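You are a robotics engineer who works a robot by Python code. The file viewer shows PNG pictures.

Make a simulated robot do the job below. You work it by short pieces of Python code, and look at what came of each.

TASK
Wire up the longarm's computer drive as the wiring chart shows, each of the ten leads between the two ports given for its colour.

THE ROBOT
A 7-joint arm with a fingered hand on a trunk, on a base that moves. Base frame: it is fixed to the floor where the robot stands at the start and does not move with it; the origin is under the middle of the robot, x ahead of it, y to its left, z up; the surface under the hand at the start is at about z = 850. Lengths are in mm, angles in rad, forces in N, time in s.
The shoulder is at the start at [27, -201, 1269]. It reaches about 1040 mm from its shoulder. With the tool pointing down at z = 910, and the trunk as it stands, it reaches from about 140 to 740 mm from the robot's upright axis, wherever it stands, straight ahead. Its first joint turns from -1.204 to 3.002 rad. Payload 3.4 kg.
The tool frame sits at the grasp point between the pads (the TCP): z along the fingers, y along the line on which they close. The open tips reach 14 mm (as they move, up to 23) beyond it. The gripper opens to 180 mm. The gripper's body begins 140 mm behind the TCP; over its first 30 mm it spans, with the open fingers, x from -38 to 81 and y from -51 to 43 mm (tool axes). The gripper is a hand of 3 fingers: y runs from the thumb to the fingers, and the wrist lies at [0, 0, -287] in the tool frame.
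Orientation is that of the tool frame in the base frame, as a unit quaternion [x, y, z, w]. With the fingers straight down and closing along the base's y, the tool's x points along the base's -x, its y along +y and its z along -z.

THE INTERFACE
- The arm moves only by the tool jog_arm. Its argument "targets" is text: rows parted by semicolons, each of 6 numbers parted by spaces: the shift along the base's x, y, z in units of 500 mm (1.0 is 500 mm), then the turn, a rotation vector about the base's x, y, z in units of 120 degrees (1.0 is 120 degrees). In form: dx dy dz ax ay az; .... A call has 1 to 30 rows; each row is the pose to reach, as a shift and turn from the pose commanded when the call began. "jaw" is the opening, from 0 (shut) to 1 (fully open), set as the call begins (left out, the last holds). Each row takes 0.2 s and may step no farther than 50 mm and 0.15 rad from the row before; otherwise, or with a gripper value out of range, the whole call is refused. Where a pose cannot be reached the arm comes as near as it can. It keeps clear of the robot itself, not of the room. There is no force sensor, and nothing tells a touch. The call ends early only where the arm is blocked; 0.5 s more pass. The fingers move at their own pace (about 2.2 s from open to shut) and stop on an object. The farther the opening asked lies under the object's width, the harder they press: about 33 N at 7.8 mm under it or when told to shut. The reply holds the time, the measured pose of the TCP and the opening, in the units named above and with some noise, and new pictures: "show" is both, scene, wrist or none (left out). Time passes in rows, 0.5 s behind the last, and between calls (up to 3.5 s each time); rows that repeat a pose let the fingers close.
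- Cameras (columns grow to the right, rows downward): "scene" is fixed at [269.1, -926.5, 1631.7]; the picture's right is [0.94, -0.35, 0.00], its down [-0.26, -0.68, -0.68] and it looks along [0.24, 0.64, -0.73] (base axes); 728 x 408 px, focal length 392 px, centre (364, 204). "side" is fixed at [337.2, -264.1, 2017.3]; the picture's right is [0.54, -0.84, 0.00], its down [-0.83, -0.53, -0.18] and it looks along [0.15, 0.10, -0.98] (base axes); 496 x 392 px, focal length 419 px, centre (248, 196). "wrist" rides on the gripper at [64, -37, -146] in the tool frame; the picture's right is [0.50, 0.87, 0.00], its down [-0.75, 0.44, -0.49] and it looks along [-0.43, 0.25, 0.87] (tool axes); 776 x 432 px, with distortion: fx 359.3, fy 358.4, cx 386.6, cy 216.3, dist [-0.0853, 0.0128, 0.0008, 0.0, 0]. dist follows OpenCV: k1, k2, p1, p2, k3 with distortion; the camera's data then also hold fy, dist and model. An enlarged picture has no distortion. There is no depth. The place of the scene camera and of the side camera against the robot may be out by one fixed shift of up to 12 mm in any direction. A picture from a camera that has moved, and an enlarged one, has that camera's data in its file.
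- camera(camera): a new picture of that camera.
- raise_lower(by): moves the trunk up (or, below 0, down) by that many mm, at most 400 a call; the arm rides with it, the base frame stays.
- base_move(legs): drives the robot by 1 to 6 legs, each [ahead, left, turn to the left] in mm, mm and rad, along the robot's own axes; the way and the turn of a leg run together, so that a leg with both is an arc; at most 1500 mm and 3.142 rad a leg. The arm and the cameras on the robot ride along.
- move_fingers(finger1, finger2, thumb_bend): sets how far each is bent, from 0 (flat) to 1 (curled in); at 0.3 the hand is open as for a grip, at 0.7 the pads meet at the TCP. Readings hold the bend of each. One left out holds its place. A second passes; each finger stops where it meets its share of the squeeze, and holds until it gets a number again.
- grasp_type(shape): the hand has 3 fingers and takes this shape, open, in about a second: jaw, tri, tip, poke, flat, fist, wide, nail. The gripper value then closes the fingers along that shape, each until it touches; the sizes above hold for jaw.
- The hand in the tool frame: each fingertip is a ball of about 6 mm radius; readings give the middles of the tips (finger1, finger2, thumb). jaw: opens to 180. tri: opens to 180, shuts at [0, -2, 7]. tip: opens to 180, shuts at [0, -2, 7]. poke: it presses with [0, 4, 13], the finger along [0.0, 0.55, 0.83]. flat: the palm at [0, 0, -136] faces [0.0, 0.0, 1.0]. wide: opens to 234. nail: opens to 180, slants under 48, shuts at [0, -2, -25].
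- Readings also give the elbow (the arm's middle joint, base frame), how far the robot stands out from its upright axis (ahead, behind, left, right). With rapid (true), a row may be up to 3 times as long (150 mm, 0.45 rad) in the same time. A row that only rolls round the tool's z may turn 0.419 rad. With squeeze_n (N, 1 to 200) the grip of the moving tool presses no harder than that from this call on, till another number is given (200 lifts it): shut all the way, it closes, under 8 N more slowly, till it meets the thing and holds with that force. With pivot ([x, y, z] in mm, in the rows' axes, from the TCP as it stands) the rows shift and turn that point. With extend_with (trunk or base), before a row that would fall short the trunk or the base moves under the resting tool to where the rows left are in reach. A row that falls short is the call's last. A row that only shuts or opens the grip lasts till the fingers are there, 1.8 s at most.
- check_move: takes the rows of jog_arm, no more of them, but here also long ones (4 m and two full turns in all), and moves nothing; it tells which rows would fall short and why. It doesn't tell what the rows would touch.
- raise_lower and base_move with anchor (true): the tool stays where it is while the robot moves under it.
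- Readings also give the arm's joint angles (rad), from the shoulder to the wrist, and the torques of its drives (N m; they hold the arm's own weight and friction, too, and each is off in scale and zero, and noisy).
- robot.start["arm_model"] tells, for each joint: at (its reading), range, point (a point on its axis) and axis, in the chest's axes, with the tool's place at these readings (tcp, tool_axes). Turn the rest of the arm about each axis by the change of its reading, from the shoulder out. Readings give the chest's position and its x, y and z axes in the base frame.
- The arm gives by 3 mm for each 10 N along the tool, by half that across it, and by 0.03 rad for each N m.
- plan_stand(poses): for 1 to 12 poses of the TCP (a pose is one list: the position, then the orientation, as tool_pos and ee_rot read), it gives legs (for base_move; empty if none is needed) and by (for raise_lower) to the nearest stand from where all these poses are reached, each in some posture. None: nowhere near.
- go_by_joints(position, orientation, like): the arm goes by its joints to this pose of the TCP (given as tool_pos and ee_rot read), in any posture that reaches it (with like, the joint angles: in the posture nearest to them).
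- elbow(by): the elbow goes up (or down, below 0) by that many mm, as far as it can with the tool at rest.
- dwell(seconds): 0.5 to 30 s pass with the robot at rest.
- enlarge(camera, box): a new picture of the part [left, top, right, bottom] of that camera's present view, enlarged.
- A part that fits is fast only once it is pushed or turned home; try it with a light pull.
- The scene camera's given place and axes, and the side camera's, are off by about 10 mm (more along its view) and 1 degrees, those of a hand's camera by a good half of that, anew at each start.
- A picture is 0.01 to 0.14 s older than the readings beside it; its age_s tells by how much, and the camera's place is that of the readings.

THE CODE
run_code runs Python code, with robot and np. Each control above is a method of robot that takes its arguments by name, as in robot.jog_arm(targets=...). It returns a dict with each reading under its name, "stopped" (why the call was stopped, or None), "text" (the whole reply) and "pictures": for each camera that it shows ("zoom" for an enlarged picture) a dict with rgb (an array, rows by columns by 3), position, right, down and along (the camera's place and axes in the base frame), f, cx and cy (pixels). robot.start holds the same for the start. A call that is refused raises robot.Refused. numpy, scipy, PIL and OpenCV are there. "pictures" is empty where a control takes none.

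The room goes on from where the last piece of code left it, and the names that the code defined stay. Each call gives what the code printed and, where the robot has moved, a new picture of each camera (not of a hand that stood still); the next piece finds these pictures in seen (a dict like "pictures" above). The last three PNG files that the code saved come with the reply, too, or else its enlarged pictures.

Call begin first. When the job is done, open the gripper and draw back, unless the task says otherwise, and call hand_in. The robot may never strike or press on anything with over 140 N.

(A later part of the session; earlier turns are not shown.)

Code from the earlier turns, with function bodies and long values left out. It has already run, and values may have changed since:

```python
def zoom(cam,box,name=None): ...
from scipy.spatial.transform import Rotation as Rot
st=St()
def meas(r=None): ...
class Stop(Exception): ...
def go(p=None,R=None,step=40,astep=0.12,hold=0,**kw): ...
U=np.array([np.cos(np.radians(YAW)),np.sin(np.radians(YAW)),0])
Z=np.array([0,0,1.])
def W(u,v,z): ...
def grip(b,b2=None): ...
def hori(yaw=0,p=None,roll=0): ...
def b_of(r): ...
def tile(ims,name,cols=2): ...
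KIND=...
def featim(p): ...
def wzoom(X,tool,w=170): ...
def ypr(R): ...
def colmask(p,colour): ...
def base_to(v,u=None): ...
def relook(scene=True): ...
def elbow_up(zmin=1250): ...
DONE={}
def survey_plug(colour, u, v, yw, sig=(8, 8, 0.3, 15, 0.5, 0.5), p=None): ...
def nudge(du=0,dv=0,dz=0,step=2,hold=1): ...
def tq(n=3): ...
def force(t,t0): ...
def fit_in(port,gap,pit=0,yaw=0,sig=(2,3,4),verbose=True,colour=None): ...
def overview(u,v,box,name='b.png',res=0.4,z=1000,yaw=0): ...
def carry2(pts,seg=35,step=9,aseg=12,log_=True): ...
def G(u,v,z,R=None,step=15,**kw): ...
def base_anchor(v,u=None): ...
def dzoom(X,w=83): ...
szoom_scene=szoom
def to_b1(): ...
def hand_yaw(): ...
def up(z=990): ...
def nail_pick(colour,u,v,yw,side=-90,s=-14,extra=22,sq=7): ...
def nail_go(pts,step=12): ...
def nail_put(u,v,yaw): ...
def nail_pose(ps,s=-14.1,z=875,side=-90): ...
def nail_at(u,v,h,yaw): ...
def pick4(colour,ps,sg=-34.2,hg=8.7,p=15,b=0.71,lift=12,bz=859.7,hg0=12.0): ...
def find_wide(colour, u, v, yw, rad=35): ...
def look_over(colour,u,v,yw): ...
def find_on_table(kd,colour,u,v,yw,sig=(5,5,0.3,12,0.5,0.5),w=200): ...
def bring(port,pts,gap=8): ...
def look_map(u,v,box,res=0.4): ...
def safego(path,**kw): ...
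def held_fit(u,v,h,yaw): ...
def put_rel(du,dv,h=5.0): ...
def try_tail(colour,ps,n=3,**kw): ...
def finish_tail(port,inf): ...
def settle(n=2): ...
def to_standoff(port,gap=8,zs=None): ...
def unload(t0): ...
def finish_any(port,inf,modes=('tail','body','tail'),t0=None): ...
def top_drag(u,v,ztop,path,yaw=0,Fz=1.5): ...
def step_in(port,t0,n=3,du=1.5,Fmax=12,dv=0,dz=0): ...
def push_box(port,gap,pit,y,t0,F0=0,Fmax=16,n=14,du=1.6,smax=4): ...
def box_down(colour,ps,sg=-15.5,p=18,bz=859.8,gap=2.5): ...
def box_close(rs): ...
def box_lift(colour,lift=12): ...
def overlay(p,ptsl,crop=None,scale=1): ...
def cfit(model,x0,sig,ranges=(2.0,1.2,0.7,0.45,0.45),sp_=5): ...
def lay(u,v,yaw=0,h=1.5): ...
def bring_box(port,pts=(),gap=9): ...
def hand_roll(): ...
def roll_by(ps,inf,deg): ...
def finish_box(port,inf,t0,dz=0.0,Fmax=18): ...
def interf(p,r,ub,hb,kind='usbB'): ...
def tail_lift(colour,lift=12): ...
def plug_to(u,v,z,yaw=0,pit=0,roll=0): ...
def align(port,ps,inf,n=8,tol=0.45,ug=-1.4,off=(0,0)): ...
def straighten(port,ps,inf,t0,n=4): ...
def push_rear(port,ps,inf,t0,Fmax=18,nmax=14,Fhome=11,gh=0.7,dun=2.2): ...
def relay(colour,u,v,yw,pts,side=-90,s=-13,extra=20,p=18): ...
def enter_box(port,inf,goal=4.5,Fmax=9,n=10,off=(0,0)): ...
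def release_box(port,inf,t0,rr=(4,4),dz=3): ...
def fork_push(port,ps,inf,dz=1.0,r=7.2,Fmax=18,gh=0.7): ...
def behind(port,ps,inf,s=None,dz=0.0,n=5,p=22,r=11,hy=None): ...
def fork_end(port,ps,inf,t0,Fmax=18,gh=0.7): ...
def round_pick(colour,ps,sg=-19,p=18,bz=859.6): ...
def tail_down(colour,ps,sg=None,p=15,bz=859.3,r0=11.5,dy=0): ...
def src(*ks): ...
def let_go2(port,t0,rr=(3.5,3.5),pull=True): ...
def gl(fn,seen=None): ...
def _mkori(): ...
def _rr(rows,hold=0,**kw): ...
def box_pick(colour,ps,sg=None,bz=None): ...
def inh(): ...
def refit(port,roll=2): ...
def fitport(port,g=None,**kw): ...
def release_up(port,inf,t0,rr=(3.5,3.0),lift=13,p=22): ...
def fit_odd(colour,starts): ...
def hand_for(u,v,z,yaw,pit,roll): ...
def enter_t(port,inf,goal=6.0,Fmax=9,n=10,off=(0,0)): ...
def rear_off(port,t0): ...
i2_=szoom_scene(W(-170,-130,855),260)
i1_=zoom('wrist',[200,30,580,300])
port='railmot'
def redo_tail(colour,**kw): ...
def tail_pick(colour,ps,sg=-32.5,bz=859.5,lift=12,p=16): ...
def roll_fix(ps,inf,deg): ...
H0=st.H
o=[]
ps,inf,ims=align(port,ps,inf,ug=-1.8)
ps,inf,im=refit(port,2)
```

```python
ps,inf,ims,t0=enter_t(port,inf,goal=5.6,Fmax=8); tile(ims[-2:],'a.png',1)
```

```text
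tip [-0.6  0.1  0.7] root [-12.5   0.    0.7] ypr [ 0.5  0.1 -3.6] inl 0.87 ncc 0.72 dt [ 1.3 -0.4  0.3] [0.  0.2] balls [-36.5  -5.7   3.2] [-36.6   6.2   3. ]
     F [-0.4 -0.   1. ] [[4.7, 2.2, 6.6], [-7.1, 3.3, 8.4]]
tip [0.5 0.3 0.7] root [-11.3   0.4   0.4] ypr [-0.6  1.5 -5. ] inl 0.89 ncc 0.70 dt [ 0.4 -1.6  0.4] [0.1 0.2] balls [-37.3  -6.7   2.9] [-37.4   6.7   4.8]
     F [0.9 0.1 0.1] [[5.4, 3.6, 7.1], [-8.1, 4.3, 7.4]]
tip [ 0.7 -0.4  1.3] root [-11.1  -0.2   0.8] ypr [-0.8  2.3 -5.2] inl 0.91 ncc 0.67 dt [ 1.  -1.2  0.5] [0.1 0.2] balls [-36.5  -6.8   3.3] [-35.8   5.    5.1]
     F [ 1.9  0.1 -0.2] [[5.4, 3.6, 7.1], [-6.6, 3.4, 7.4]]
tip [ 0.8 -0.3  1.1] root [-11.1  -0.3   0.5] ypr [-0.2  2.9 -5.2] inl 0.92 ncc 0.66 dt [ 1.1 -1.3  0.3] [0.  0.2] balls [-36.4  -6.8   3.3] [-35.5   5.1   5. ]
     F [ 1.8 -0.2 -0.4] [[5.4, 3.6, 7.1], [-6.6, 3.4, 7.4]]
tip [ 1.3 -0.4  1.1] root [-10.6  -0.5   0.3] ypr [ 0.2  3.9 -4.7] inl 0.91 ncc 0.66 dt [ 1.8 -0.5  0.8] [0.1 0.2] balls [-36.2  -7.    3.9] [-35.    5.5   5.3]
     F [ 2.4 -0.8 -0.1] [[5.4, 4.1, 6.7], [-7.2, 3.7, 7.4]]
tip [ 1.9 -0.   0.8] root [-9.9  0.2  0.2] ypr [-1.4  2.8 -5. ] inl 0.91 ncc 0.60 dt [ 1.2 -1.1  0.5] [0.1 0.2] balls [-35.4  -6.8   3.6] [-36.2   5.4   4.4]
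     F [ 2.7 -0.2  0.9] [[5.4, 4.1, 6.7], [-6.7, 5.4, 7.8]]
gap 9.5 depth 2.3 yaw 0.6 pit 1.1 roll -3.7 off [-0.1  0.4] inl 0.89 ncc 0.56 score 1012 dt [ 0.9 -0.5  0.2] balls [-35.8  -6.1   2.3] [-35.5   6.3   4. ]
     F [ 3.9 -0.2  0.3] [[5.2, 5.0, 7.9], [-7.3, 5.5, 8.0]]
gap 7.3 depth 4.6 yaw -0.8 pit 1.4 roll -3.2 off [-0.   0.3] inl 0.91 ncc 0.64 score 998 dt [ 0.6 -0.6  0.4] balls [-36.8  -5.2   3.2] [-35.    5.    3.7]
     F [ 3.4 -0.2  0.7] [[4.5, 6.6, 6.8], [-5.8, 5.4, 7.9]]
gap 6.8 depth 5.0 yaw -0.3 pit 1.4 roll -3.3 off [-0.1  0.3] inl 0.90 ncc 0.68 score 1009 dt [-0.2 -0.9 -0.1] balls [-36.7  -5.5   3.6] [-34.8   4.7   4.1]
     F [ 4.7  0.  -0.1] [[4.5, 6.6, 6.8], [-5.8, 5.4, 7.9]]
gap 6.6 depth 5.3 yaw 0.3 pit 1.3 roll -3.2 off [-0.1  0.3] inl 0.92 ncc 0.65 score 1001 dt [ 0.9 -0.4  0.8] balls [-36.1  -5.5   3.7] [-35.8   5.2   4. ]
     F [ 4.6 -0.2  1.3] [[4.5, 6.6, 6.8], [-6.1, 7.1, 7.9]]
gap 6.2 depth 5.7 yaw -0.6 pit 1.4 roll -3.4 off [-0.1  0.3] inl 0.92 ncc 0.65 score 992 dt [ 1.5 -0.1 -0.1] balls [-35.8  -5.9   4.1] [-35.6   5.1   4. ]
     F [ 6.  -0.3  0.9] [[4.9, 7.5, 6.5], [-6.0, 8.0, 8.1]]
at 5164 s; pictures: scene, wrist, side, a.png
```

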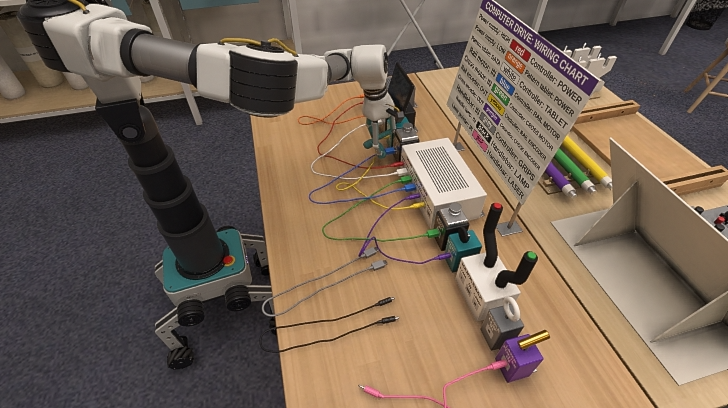

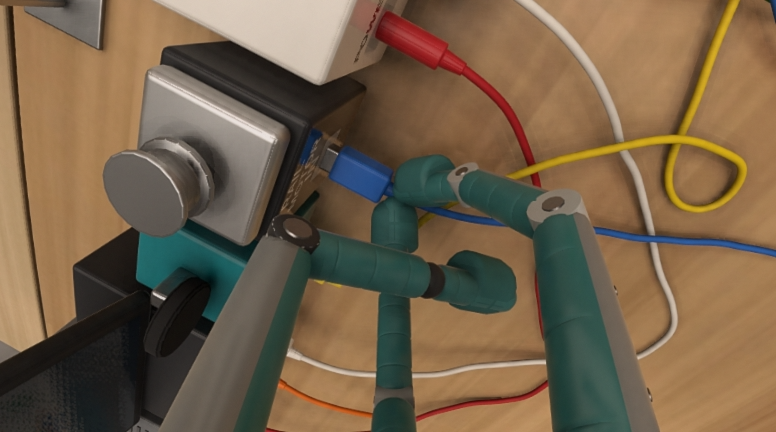

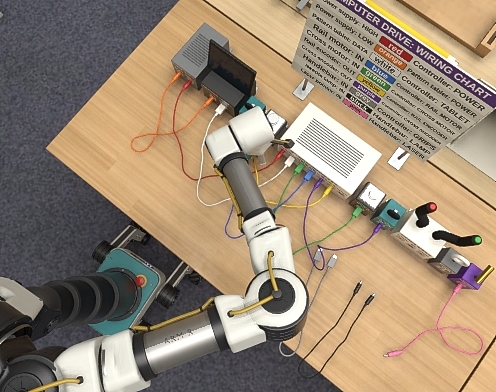

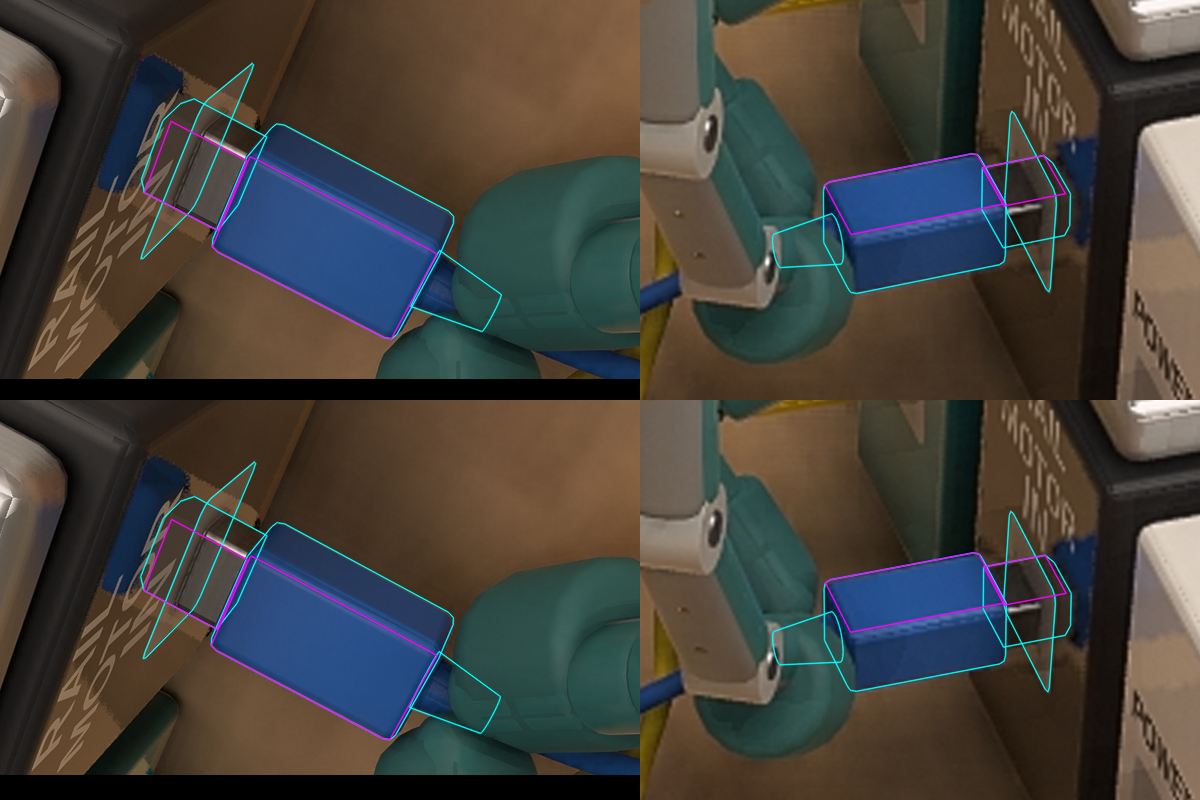

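```python
def tail_release(port,inf,t0,r=13.5):
    unload(t0); grip(b_of(8.5)); grip(b_of(r)); st.last=robot.dwell(seconds=0.5)
    ps,inf,im=fit_in(port,inf['gap'],inf['pit']+1,inf['yaw'],sig=(1.5,3,3)); st.inf=inf
    if inf['score']<120: tile([im],'a.png',1); raise Stop('lost')
    return ps,inf,im
def fork2(port,ps,inf,dz=0.3,r=7.3,Fmax=17,gh=0.7,p=20,s=None,hy=None):
    ps,inf,im1=behind(port,ps,inf,dz=dz,r=12.5,p=p,s=s,hy=hy)
    t0=tq(3); st.t0=t0; grip(b_of(r)); print('  closed',st.last['fingertips'][:2],force(tq(2),t0).round(1))
    ps,inf,im2=fit_in(port,inf['gap'],inf['pit'],inf['yaw'],sig=(1,3,3))
    if max(abs(inf['yaw']),abs(inf['pit']))>4: ps,inf,_=straighten(port,ps,inf,t0)
    ps,inf,ims=push_rear(port,ps,inf,t0,Fmax=Fmax,gh=gh,dun=2.0)
    if inf['gap']>gh: tile([im2,ims[-1]],'a.png',1); raise Stop('not home')
    ps,inf,im=rear_off(port,t0); DONE[port]=st.colour; tile([ims[-1],im],'a.png',1)
    return ps,inf
ps,inf,im=tail_release(port,inf,t0)
ps,inf=fork2(port,ps,inf)
```

```text
gap 6.3 depth 5.5 yaw -2.0 pit 3.5 roll -3.8 off [-0.   0.3] inl 0.90 ncc 0.64 score 1074 dt [ 0.4 -0.8  0.5] balls [-36.5 -16.3   3.8] [-36.7  10.7   8.3]
gap 6.4 depth 5.5 yaw -1.8 pit 3.1 roll 2.8 off [-0.1  0.1] inl 0.87 ncc 0.77 score 1099 dt [ 0.7 -2.3 -0.1] balls [-39.1 -10.9   3. ] [-38.6  10.7   1.5]
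gap 6.4 depth 5.4 yaw -1.6 pit 2.9 roll -3.8 off [-0.2  0.3] inl 0.88 ncc 0.77 score 1104 dt [ 1.3 -1.1 -0.3] balls [-38.8 -10.7   0.2] [-38.2  11.    1.2]
gap 6.4 depth 5.4 yaw -1.7 pit 2.9 roll 2.8 off [-0.2  0.2] inl 0.85 ncc 0.76 score 1103 dt [ 0.9 -0.1 -0.2] balls [-38.4  -9.5   0.4] [-37.8  12.1  -1.1]
gap 6.5 depth 5.4 yaw -1.5 pit 2.6 roll -3.5 off [-0.2  0.3] inl 0.87 ncc 0.77 score 1111 dt [ 0.9 -0.8  0.3] balls [-39.4 -10.8  -1.3] [-38.7  10.9  -0.4]
gap 6.4 depth 5.4 yaw -1.6 pit 2.7 roll -3.5 off [-0.2  0.3] inl 0.88 ncc 0.77 score 1108 dt [ 0.9 -0.8  0.2] balls [-39.1 -10.5  -1. ] [-38.5  11.2  -0.1]
  closed [[8.3, 4.1, 7.8], [-8.1, 4.6, 7.7]] [1.1 0.1 0.5]
gap 6.4 depth 5.5 yaw -2.2 pit 2.4 roll -3.8 off [-0.1  0.3] inl 0.90 ncc 0.75 score 1103 dt [ 1.  -0.6  0.2] balls [-36.2  -8.4  -1.5] [-36.7   7.9  -0.4]
gap 6.3 depth 5.6 yaw -1.5 pit 2.1 roll -3.7 off [-0.   0.3] inl 0.89 ncc 0.74 score 1097 dt [ 0.9 -1.   0. ] balls [-36.2  -7.2  -0.5] [-35.8   7.3   0.5]
     F [ 3.3 -0.5  0.4] [[6.7, 5.0, 6.9], [-7.8, 4.8, 6.9]]
gap 6.2 depth 5.7 yaw -1.5 pit 2.6 roll -3.9 off [0.  0.2] inl 0.90 ncc 0.72 score 1079 dt [ 1.1 -0.8 -0.1] balls [-34.9  -6.9  -1. ] [-35.4   7.6  -0.4]
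     F [ 4.   0.1 -0.4] [[6.7, 5.0, 6.9], [-7.8, 5.7, 7.1]]
gap 6.4 depth 5.5 yaw -1.2 pit 1.6 roll -3.5 off [-0.   0.3] inl 0.93 ncc 0.72 score 1090 dt [ 1.6 -0.1  0.3] balls [-32.1  -7.1  -1.6] [-33.2   7.6  -0.7]
     F [3.6 0.1 1. ] [[6.9, 4.5, 7.5], [-7.8, 5.7, 7.1]]
gap 5.5 depth 6.4 yaw 0.0 pit -0.1 roll -3.4 off [-0.1  0.3] inl 0.95 ncc 0.73 score 1094 dt [ 1.4 -0.1  0.4] balls [-30.9  -7.8  -1.2] [-31.7   8.7  -1.6]
     F [ 8.3 -0.6  0.8] [[8.0, 1.4, 6.6], [-8.4, 3.2, 7.4]]
gap 4.7 depth 7.2 yaw 1.4 pit 1.4 roll -3.4 off [-0.3  0.1] inl 0.95 ncc 0.71 score 1080 dt [ 1.4  0.1 -0.2] balls [-31.8  -8.8  -2.1] [-30.8   8.9  -1.6]
     F [12.4 -0.3 -0.4] [[9.4, 2.9, 7.0], [-8.4, 3.2, 7.4]]
gap 4.5 depth 7.4 yaw 0.8 pit 1.8 roll -3.8 off [-0.2  0.2] inl 0.96 ncc 0.72 score 1088 dt [ 1.9 -0.9  0. ] balls [-31.9  -8.3  -1.2] [-31.    8.4  -0.7]
     F [ 8.8 -0.4  1. ] [[8.8, 6.7, 6.4], [-8.0, 6.8, 7.0]]
gap 0.5 depth 11.3 yaw 0.6 pit -0.7 roll -2.8 off [-0.2  0.2] inl 0.94 ncc 0.65 score 1074 dt [ 1.3 -0.3  0.1] balls [-31.1  -8.1  -1.7] [-31.5   8.5  -2.3]
     F [6.2 0.2 1.2] [[8.3, 4.4, 6.8], [-8.2, 6.0, 7.8]]
gap 0.4 depth 11.4 yaw 0.7 pit -0.6 roll -2.8 off [-0.2  0.2] inl 0.94 ncc 0.66 score 1087 dt [ 0.2 -0.3  0.2] balls [-31.7  -7.3  -2.8] [-30.8   8.   -1.5]
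     F [11.3 -0.5  0.3] [[7.7, 4.3, 7.5], [-7.7, 3.9, 7.1]]
[ 4.8 -0.1  3.2] [[7.5, 0.6, 7.3], [-8.1, 1.2, 6.6]]
gap 0.6 depth 11.3 yaw 0.6 pit -1.3 roll -2.6 off [-0.2  0.2] inl 0.86 ncc 0.73 score 1104 dt [ 1.1 -0.5  0.7] balls [-51.7 -20.4  18.2] [-51.6  16.7  21.6]
at 5197 s; pictures: scene, wrist, side, a.png
```

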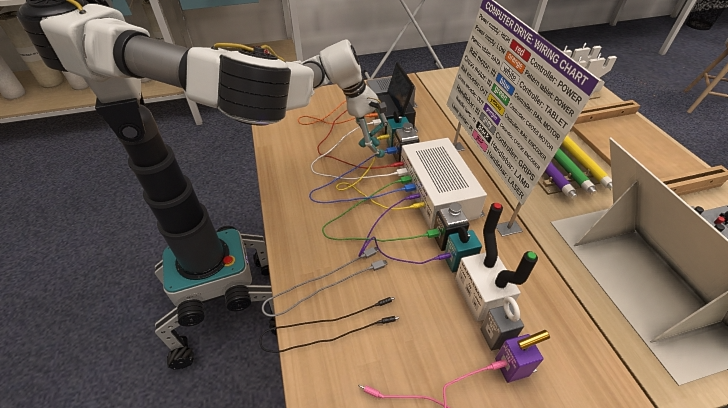

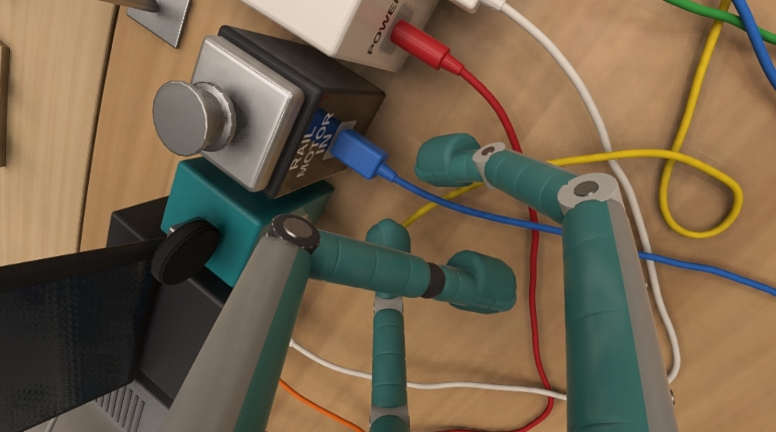

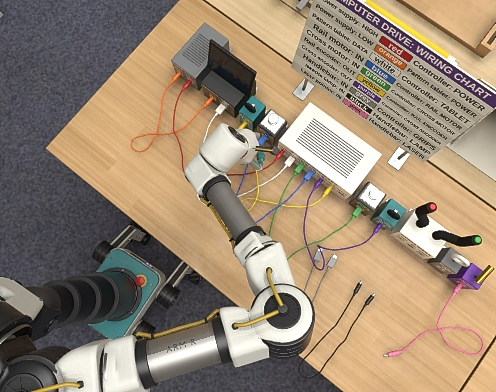

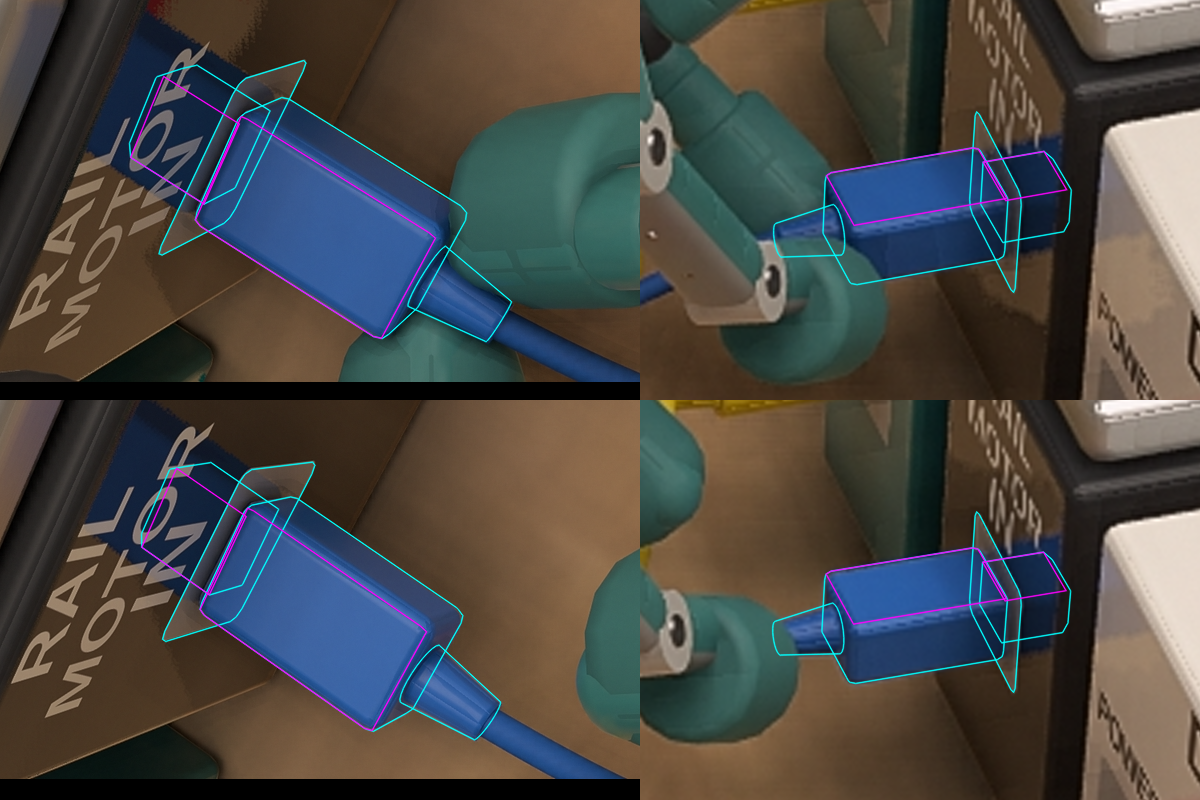

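```python
go(st.p+Z*40-U*30,step=15); grip(b_of(42)); G(-150,-130,1050,hori(0,15),step=25)
base_to(-450,-705); st.kb=None; elbow_up(1300)
overview(-190,-560,(10,-420,-360,-760),'b.png',res=0.45,z=1030)
w=wzoom(W(-170,-520,855),meas(),420); featim(w)
mk_=lambda c:(colmask(w,c)[...,None]*np.array([255,255,255])).astype(np.uint8)
tile([w['rgb'],mk_('black'),mk_('grey')],'a.png',2)
```

```text
[-147. -131. 1048.] elbow [231.2, -394.4, 1373.7] j [ 1.86  1.04 -1.92  2.27  1.34 -1.34 -1.79] [[36.2, 21.5, 7.1], [-36.0, 20.8, 8.1]] None
base None [-63.1, -366.0, 0.01] (array([-707.68, -438.44]), 0.01) tool [-150.29 -606.92 1049.6 ]
at 5210 s; pictures: scene, wrist, side, b.png, a.png
```

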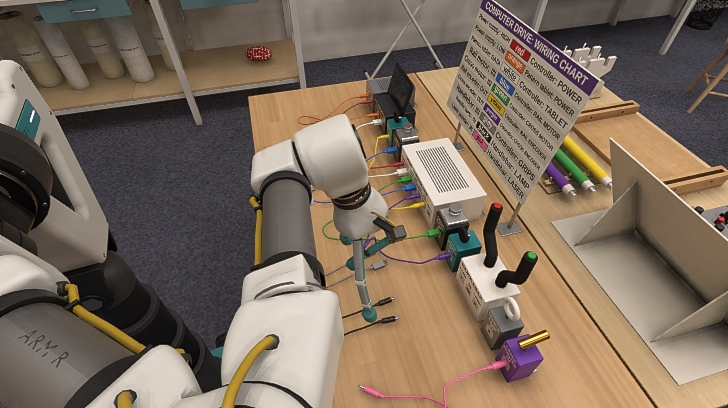

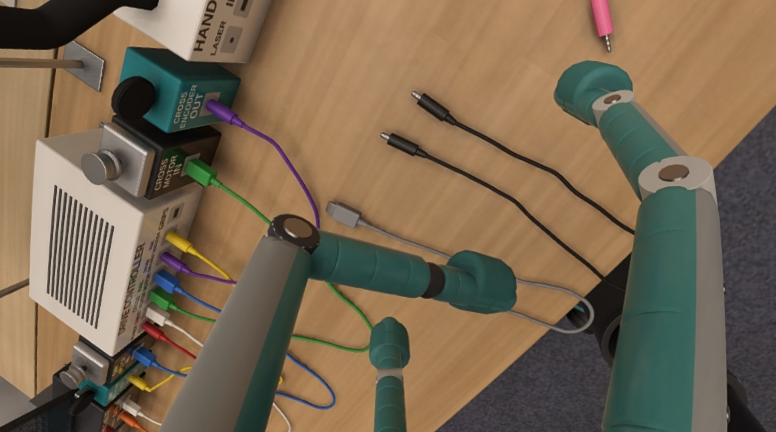

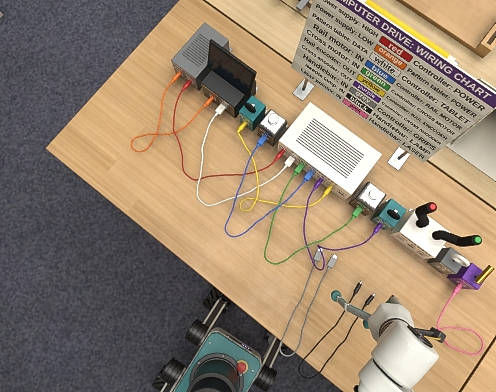

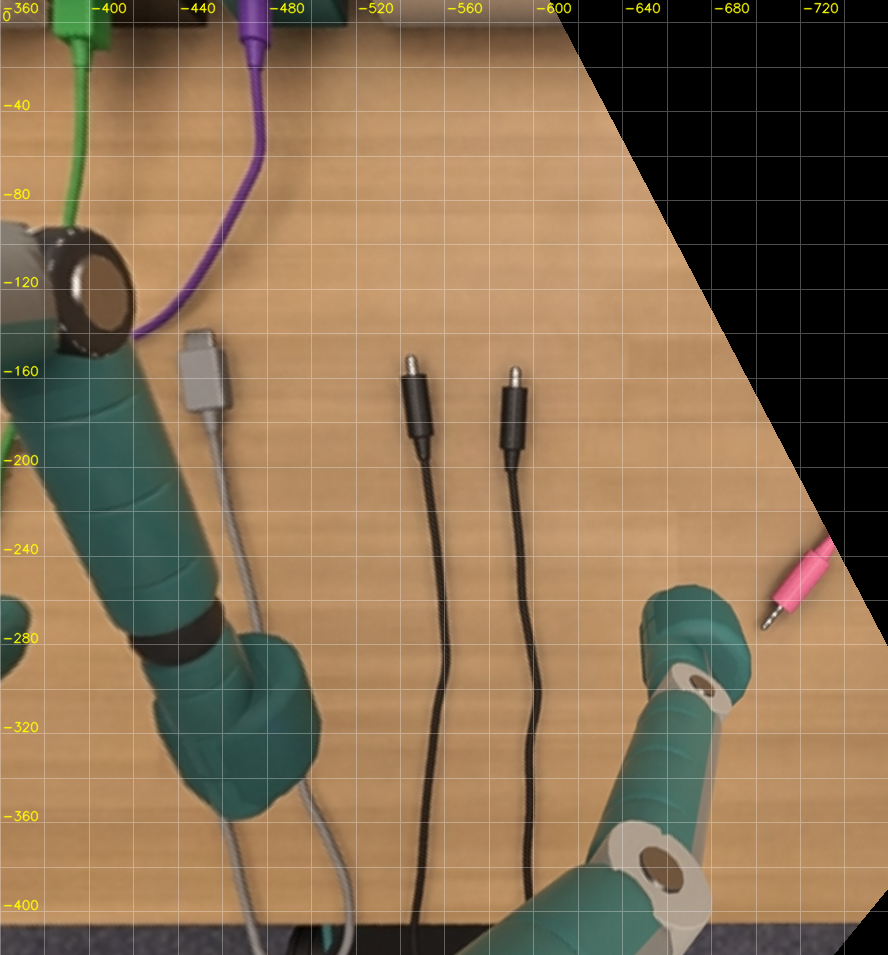

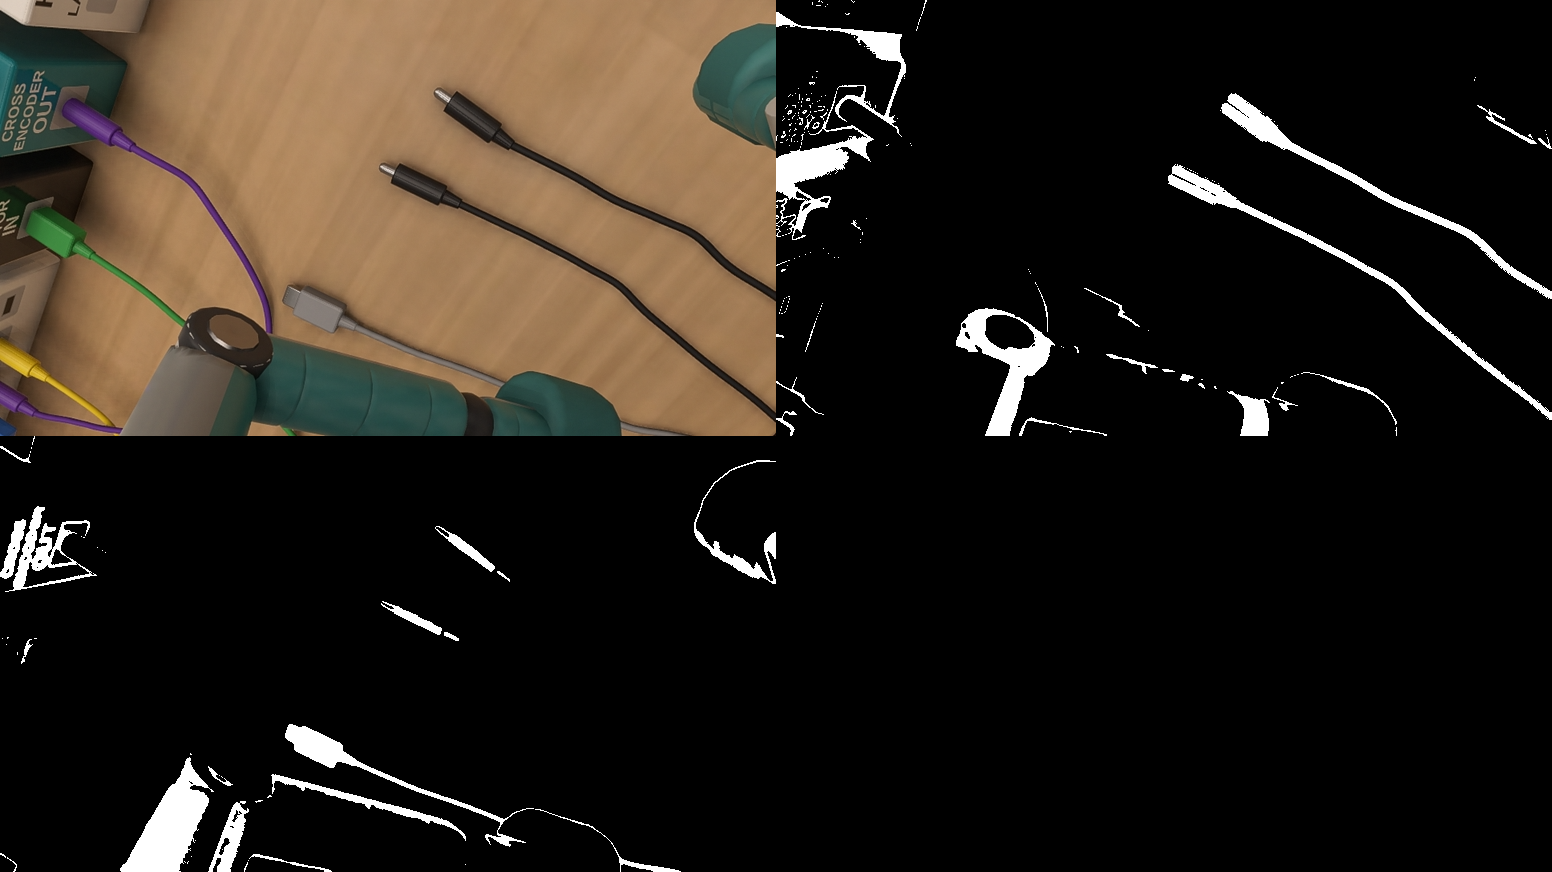

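```python
port='lamp'
base_anchor(-480,-700); elbow_up(1300)
ps,top=survey_plug('black',-164,-591,-2,sig=(4,4,.3,8,.5,.5),p=9)
ps=tail_pick('black',ps,sg=-33.0,bz=858.4,p=9)
```

```text
base None (array([-698.86, -481.48]), -0.004) tool [-191. -568. 1031.] [236.3, -876.9, 1373.4]
black at [-165.7 -591.7  856. ] yaw -3.0 inl 0.71 score 313
  blocked area left/right mm2 [0.0, 0.0]
black at [-164.1 -591.5  855.3] yaw -2.7 inl 0.73 score 276
black at [-164.6 -591.7  855.6] yaw -2.1 inl 0.68 score 293
  balls [[-35.2, -12.2, 2.1], [-34.8, 11.0, 2.4]] mid [-35.   -0.6   2.3] bz 858.3
  first [[9.7, 5.5, 6.6], [-9.5, 4.8, 7.0]]
[[5.1, 2.0, 6.6], [-5.1, 1.7, 5.1]]
plug [-155.3 -591.2  856.4] ypr [ 1.6 -3.9  0. ] inl 0.86 balls [-41.   -3.   13.9] [-40.7   4.4  13.8]
frac 0.79 relyaw 4.3 [[3.7, 1.8, 5.9], [-3.7, 2.1, 6.0]]
still on the table
at 5230 s; pictures: scene, wrist, side, a.png
```

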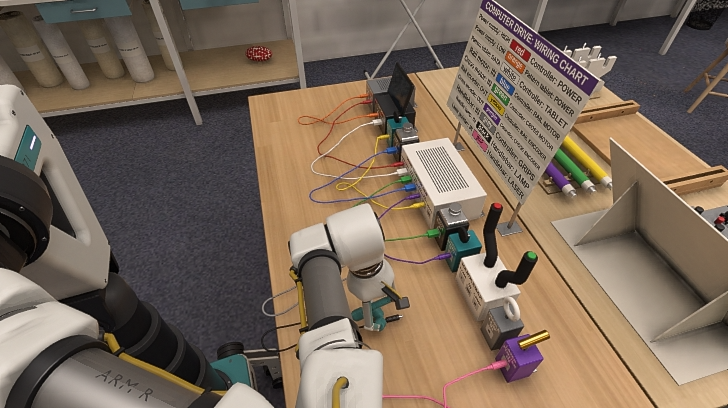

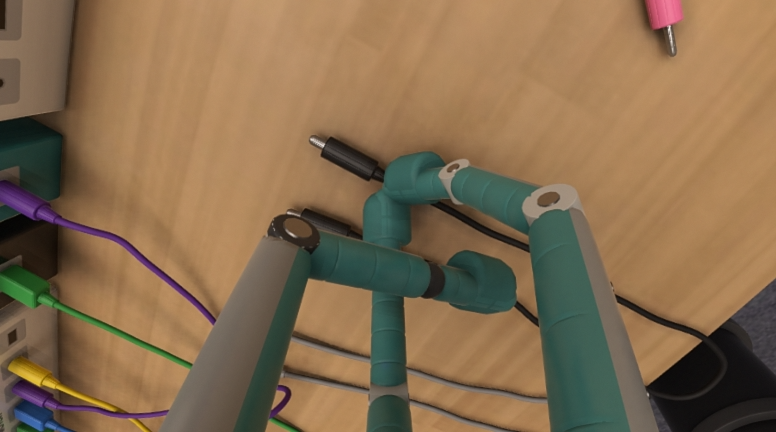

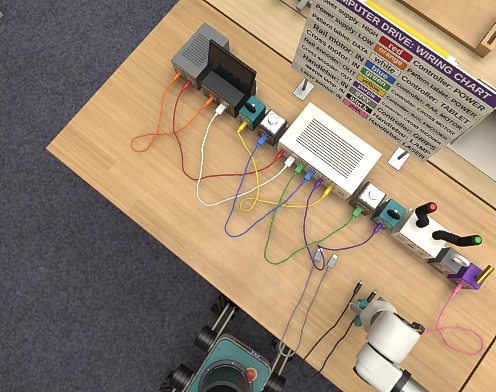

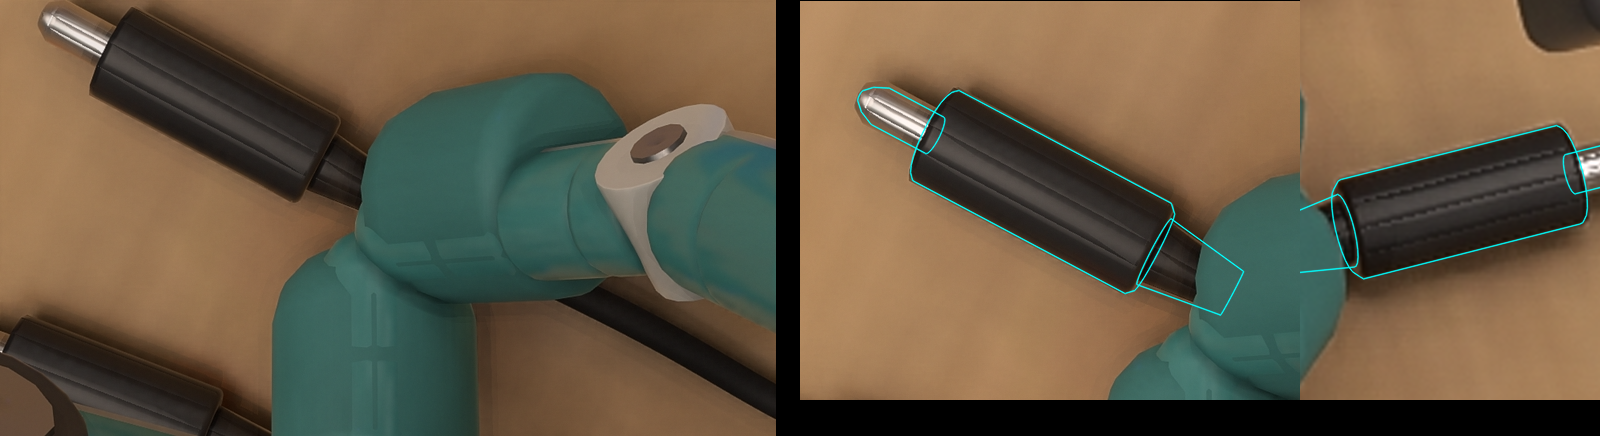

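```python
def again(colour,u,v,yw):
    grip(b_of(13)); go(st.p+Z*15,step=6); grip(b_of(22))
    ps,im=find_on_table(KIND[colour],colour,u,v,yw,(6,6,.3,10,.5,.5)); return ps
def tail_round(colour,ps,sg=-32.5,p=16,bz=859.3):
    ps=tail_down(colour,ps,p=p,sg=sg,bz=bz); grip(0.71); print(st.last['fingertips'][:2]); ps2,ims=tail_lift(colour); tile(st.dbg[1:]+ims,'a.png',2); return ps2
ps=again('black',-155,-591,1)
ps=tail_round('black',ps)
```

```text
black at [-155.5 -591.4  855.4] yaw 0.1 inl 0.57 score 298
black at [-155.7 -591.4  855.6] yaw 0.4 inl 0.73 score 295
black at [-156.2 -591.3  855.5] yaw 0.2 inl 0.74 score 261
  balls [[-34.1, -11.1, 3.1], [-34.6, 10.0, 2.5]] mid [-34.3  -0.6   2.8] bz 859.1
[[3.7, 1.9, 6.8], [-6.8, 0.9, 5.7]]
plug [-152.7 -587.4  863.9] ypr [  8.1 -10.1  -0.1] inl 0.81 balls [-33.7  -3.4   1.4] [-33.8   6.6   2.8]
frac 0.87 relyaw 8.1 [[3.3, 2.3, 7.3], [-6.6, 3.1, 5.7]]
at 5252 s; pictures: scene, wrist, side, a.png
```

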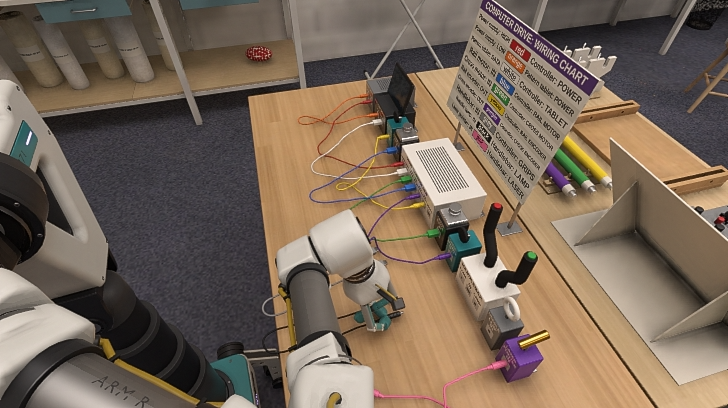

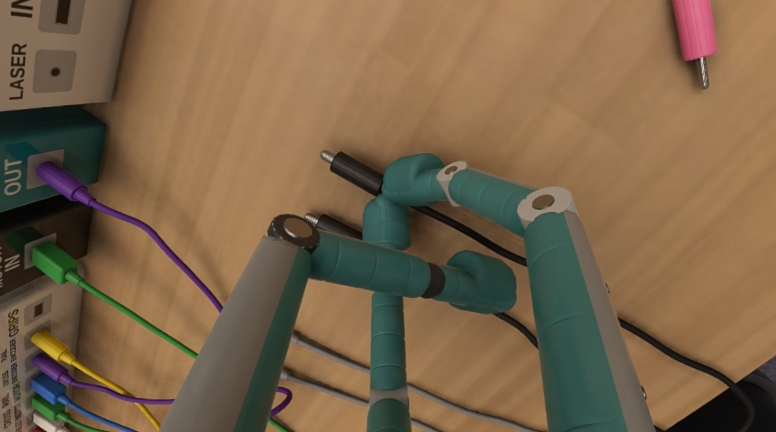

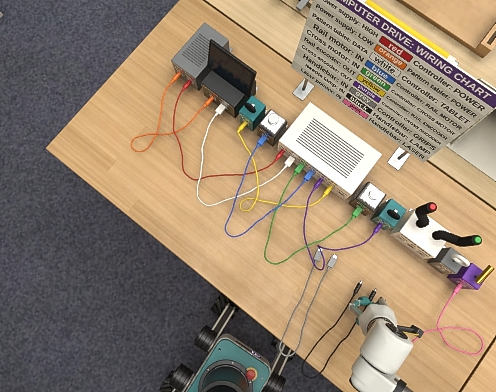

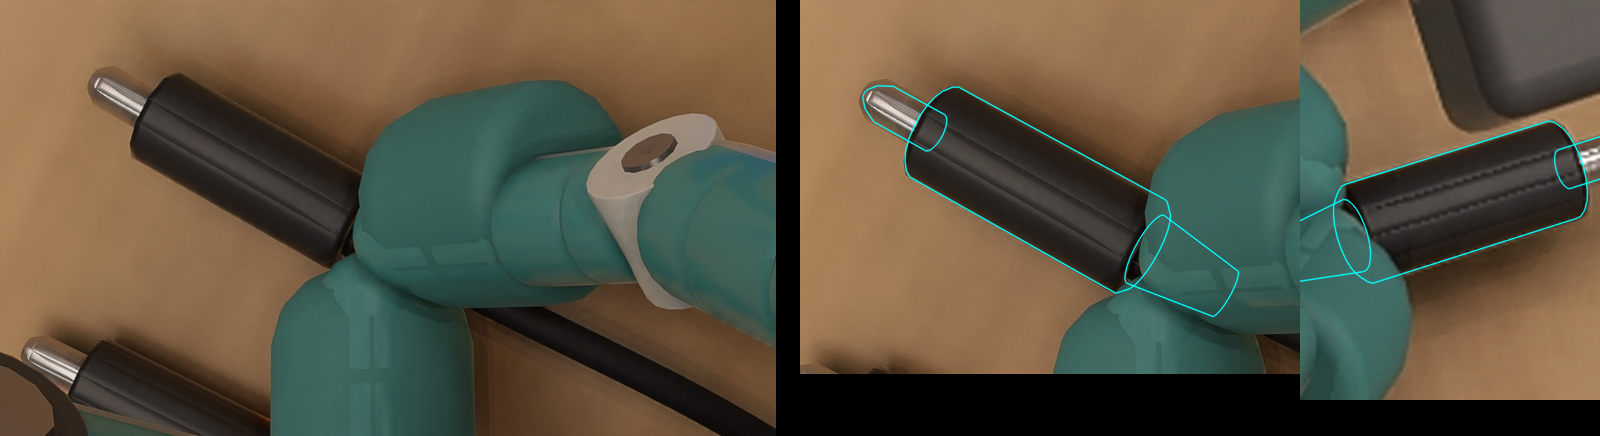

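```python
carry2([(-110,-630,868,-5),(-65,-678,870,-5),(-50,-682,889,0)],seg=25,step=8,aseg=10); inh()
ps,im=relook(); i1_=szoom_scene(W(-25,-682,889),122); i2_=dzoom(W(-25,-682,889),83); tile([im,i1_,i2_],'a.png',2)
```

```text
LOST near [-139. -600.  865.] frac 0.22
Traceback (most recent call last):
  File "code426", line 1, in <module>
    carry2([(-110,-630,868,-5),(-65,-678,870,-5),(-50,-682,889,0)],seg=25,step=8,aseg=10); inh()
    ~~~~~~^^^^^^^^^^^^^^^^^^^^^^^^^^^^^^^^^^^^^^^^^^^^^^^^^^^^^^^^^^^^^^^^^^^^^^^^^^^^^^^
  File "code140", line 15, in carry2
    go(W(*q)-R.apply(st.H[0]),R,step=step,astep=0.05); o.append(round(quicklook(),1))
                                                                      ~~~~~~~~~^^
  File "code140", line 5, in quicklook
    if fr<0.55: print('LOST near',UVZ(g[0]).round(0),'frac %.2f'%fr); raise Stop('grip')
                                                                      ^^^^^^^^^^^^^^^^^^
Stop: grip
at 5253 s; pictures: scene, wrist, side, 8921_zoom.png
```

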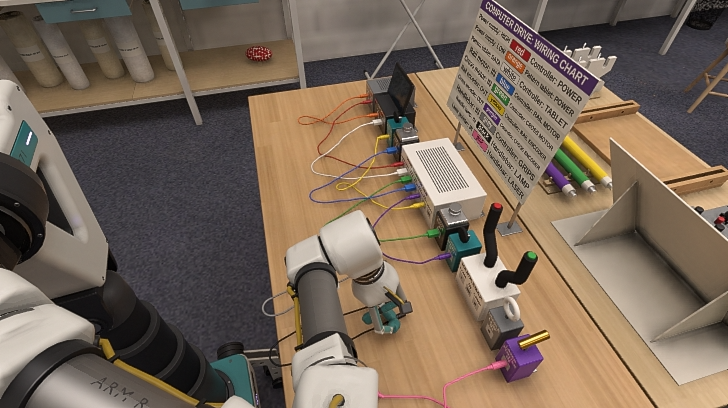

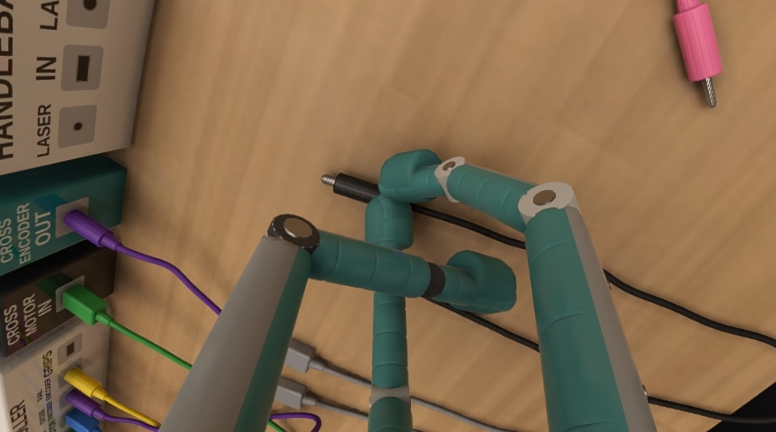

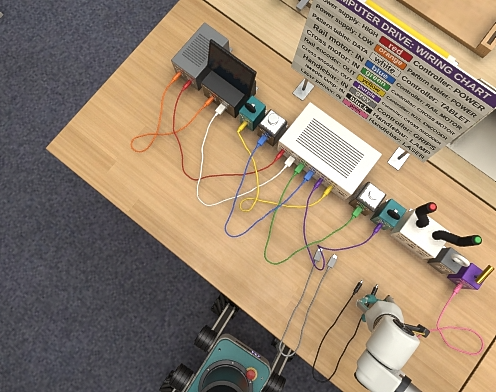

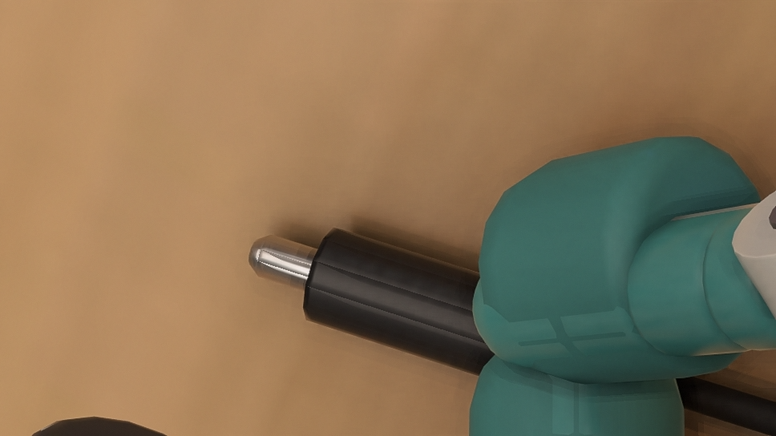

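```python
grip(b_of(13)); go(st.p+Z*25,step=6); grip(b_of(30)); u,v,yw=find_wide('black',-145,-592,12)
ps,im=find_on_table('barrel','black',u,v,yw,(6,6,.3,10,.5,.5))
ps=round_pick('black',ps); tile(st.dbg[1:],'a.png',2)
```

```text
blobs [[6.0, -142.0, -587.0, 12.0], [74.0, -126.0, -513.0, 53.0], [77.0, -224.0, -535.0, 104.0]]
black at [-141.7 -586.4  855.4] yaw 12.0 inl 0.75 score 249
black at [-141.6 -586.6  855.1] yaw 12.6 inl 0.64 score 319
black at [-141.5 -586.6  856.3] yaw 12.3 inl 0.77 score 298
  balls [[-20.7, -13.6, 2.2], [-20.1, 17.5, 1.7]] mid [-20.4   2.    1.9] dyaw -0.3 bz 859.4
black at [-140.7 -586.9  856.3] yaw 12.5 inl 0.63 score 326
  balls [[-21.3, -15.3, 2.7], [-20.6, 15.8, 2.2]] mid [-20.9   0.2   2.5] dyaw -0.1 bz 859.4
  r 9.5 [[10.8, 4.5, 7.2], [-10.1, 4.9, 7.3]]
[[7.6, 5.0, 6.3], [-7.9, 5.2, 5.1]]
not in the hand [[-3.2, 7.5, 3.4], [7.1, -3.6, -0.2]]
Traceback (most recent call last):
  File "code427", line 3, in <module>
    ps=round_pick('black',ps); tile(st.dbg[1:],'a.png',2)
  File "code323", line 5, in round_pick
    if ps is None or st.frac<0.6 or ps[0][2]<861: tile(st.dbg[1:]+ims,'a.png',2); raise Stop('poor pinch')
                                                                                  ^^^^^^^^^^^^^^^^^^^^^^^^
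Stop: poor pinch
at 5276 s; pictures: scene, wrist, side, a.png
```

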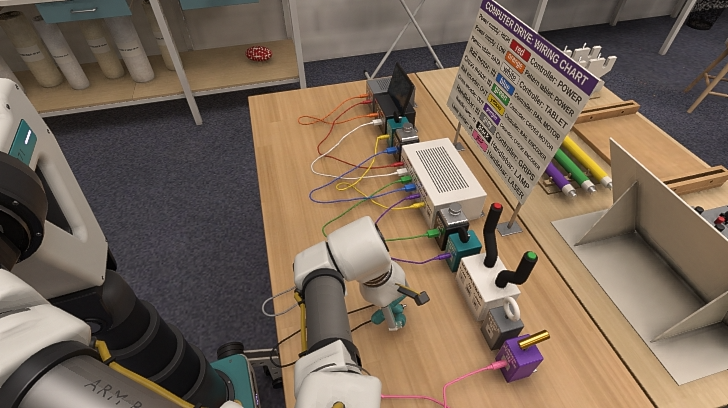

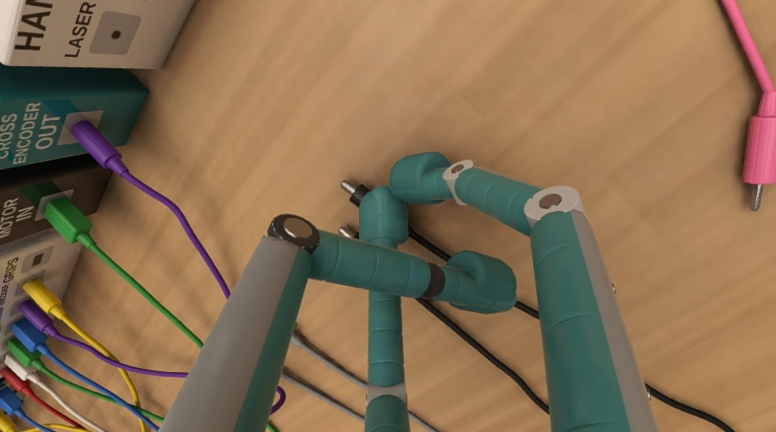

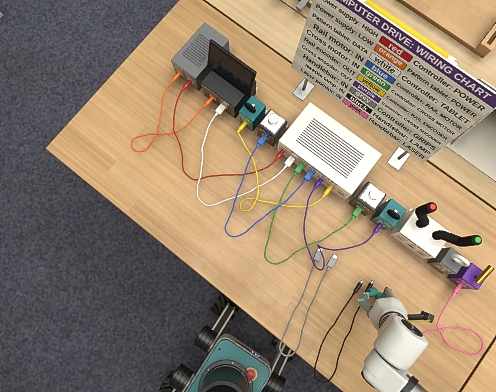

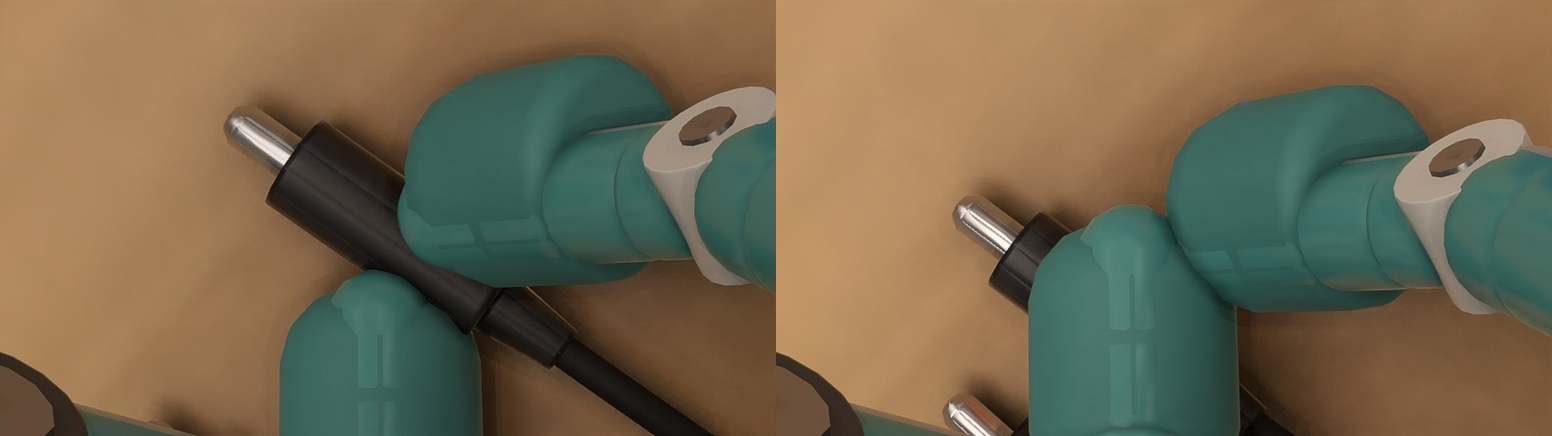

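```python
grip(b_of(14)); go(st.p+Z*25,step=6); grip(b_of(30)); u,v,yw=find_wide('black',-141,-587,12); print(u,v,yw)
ok=nail_pick('black',u,v,yw,side=-90,s=-14,extra=16); print(ok)
if ok:
    nail_go([(-115,-640,25,-5),(-88,-686,22,-12)],step=10); i1_=zoom('wrist',[200,30,580,300]); nail_put(-88,-686,-12); i2_=zoom('wrist',[200,30,580,300])
    tile([i1_,i2_],'a.png',2)
else: tile(st.dbg,'a.png',3)
```

```text
blobs [[18.0, -141.0, -570.0, 9.0], [70.0, -222.0, -542.0, 123.0]]
-140.64748834629816 -569.6051639954387 9.497006411086204
black at [-138.9 -569.5  855.2] yaw 9.0 inl 0.71 score 319
nail down 856.5 [-0.2  0.7 -1.9] shut [[8.7, 5.6, -25.4], [-8.8, 6.0, -26.0], [0.0, -13.9, -26.4]] lifted [[7.1, 6.5, -26.1], [-8.8, 6.6, -26.1], [0.0, -13.9, -26.4]] 13.5
True
[-101. -675.  854.] 13.5 [ 1.6   0.8  -2.03  1.75  1.5  -1.14 -0.3 ]
at 5316 s; pictures: scene, wrist, side, a.png
```

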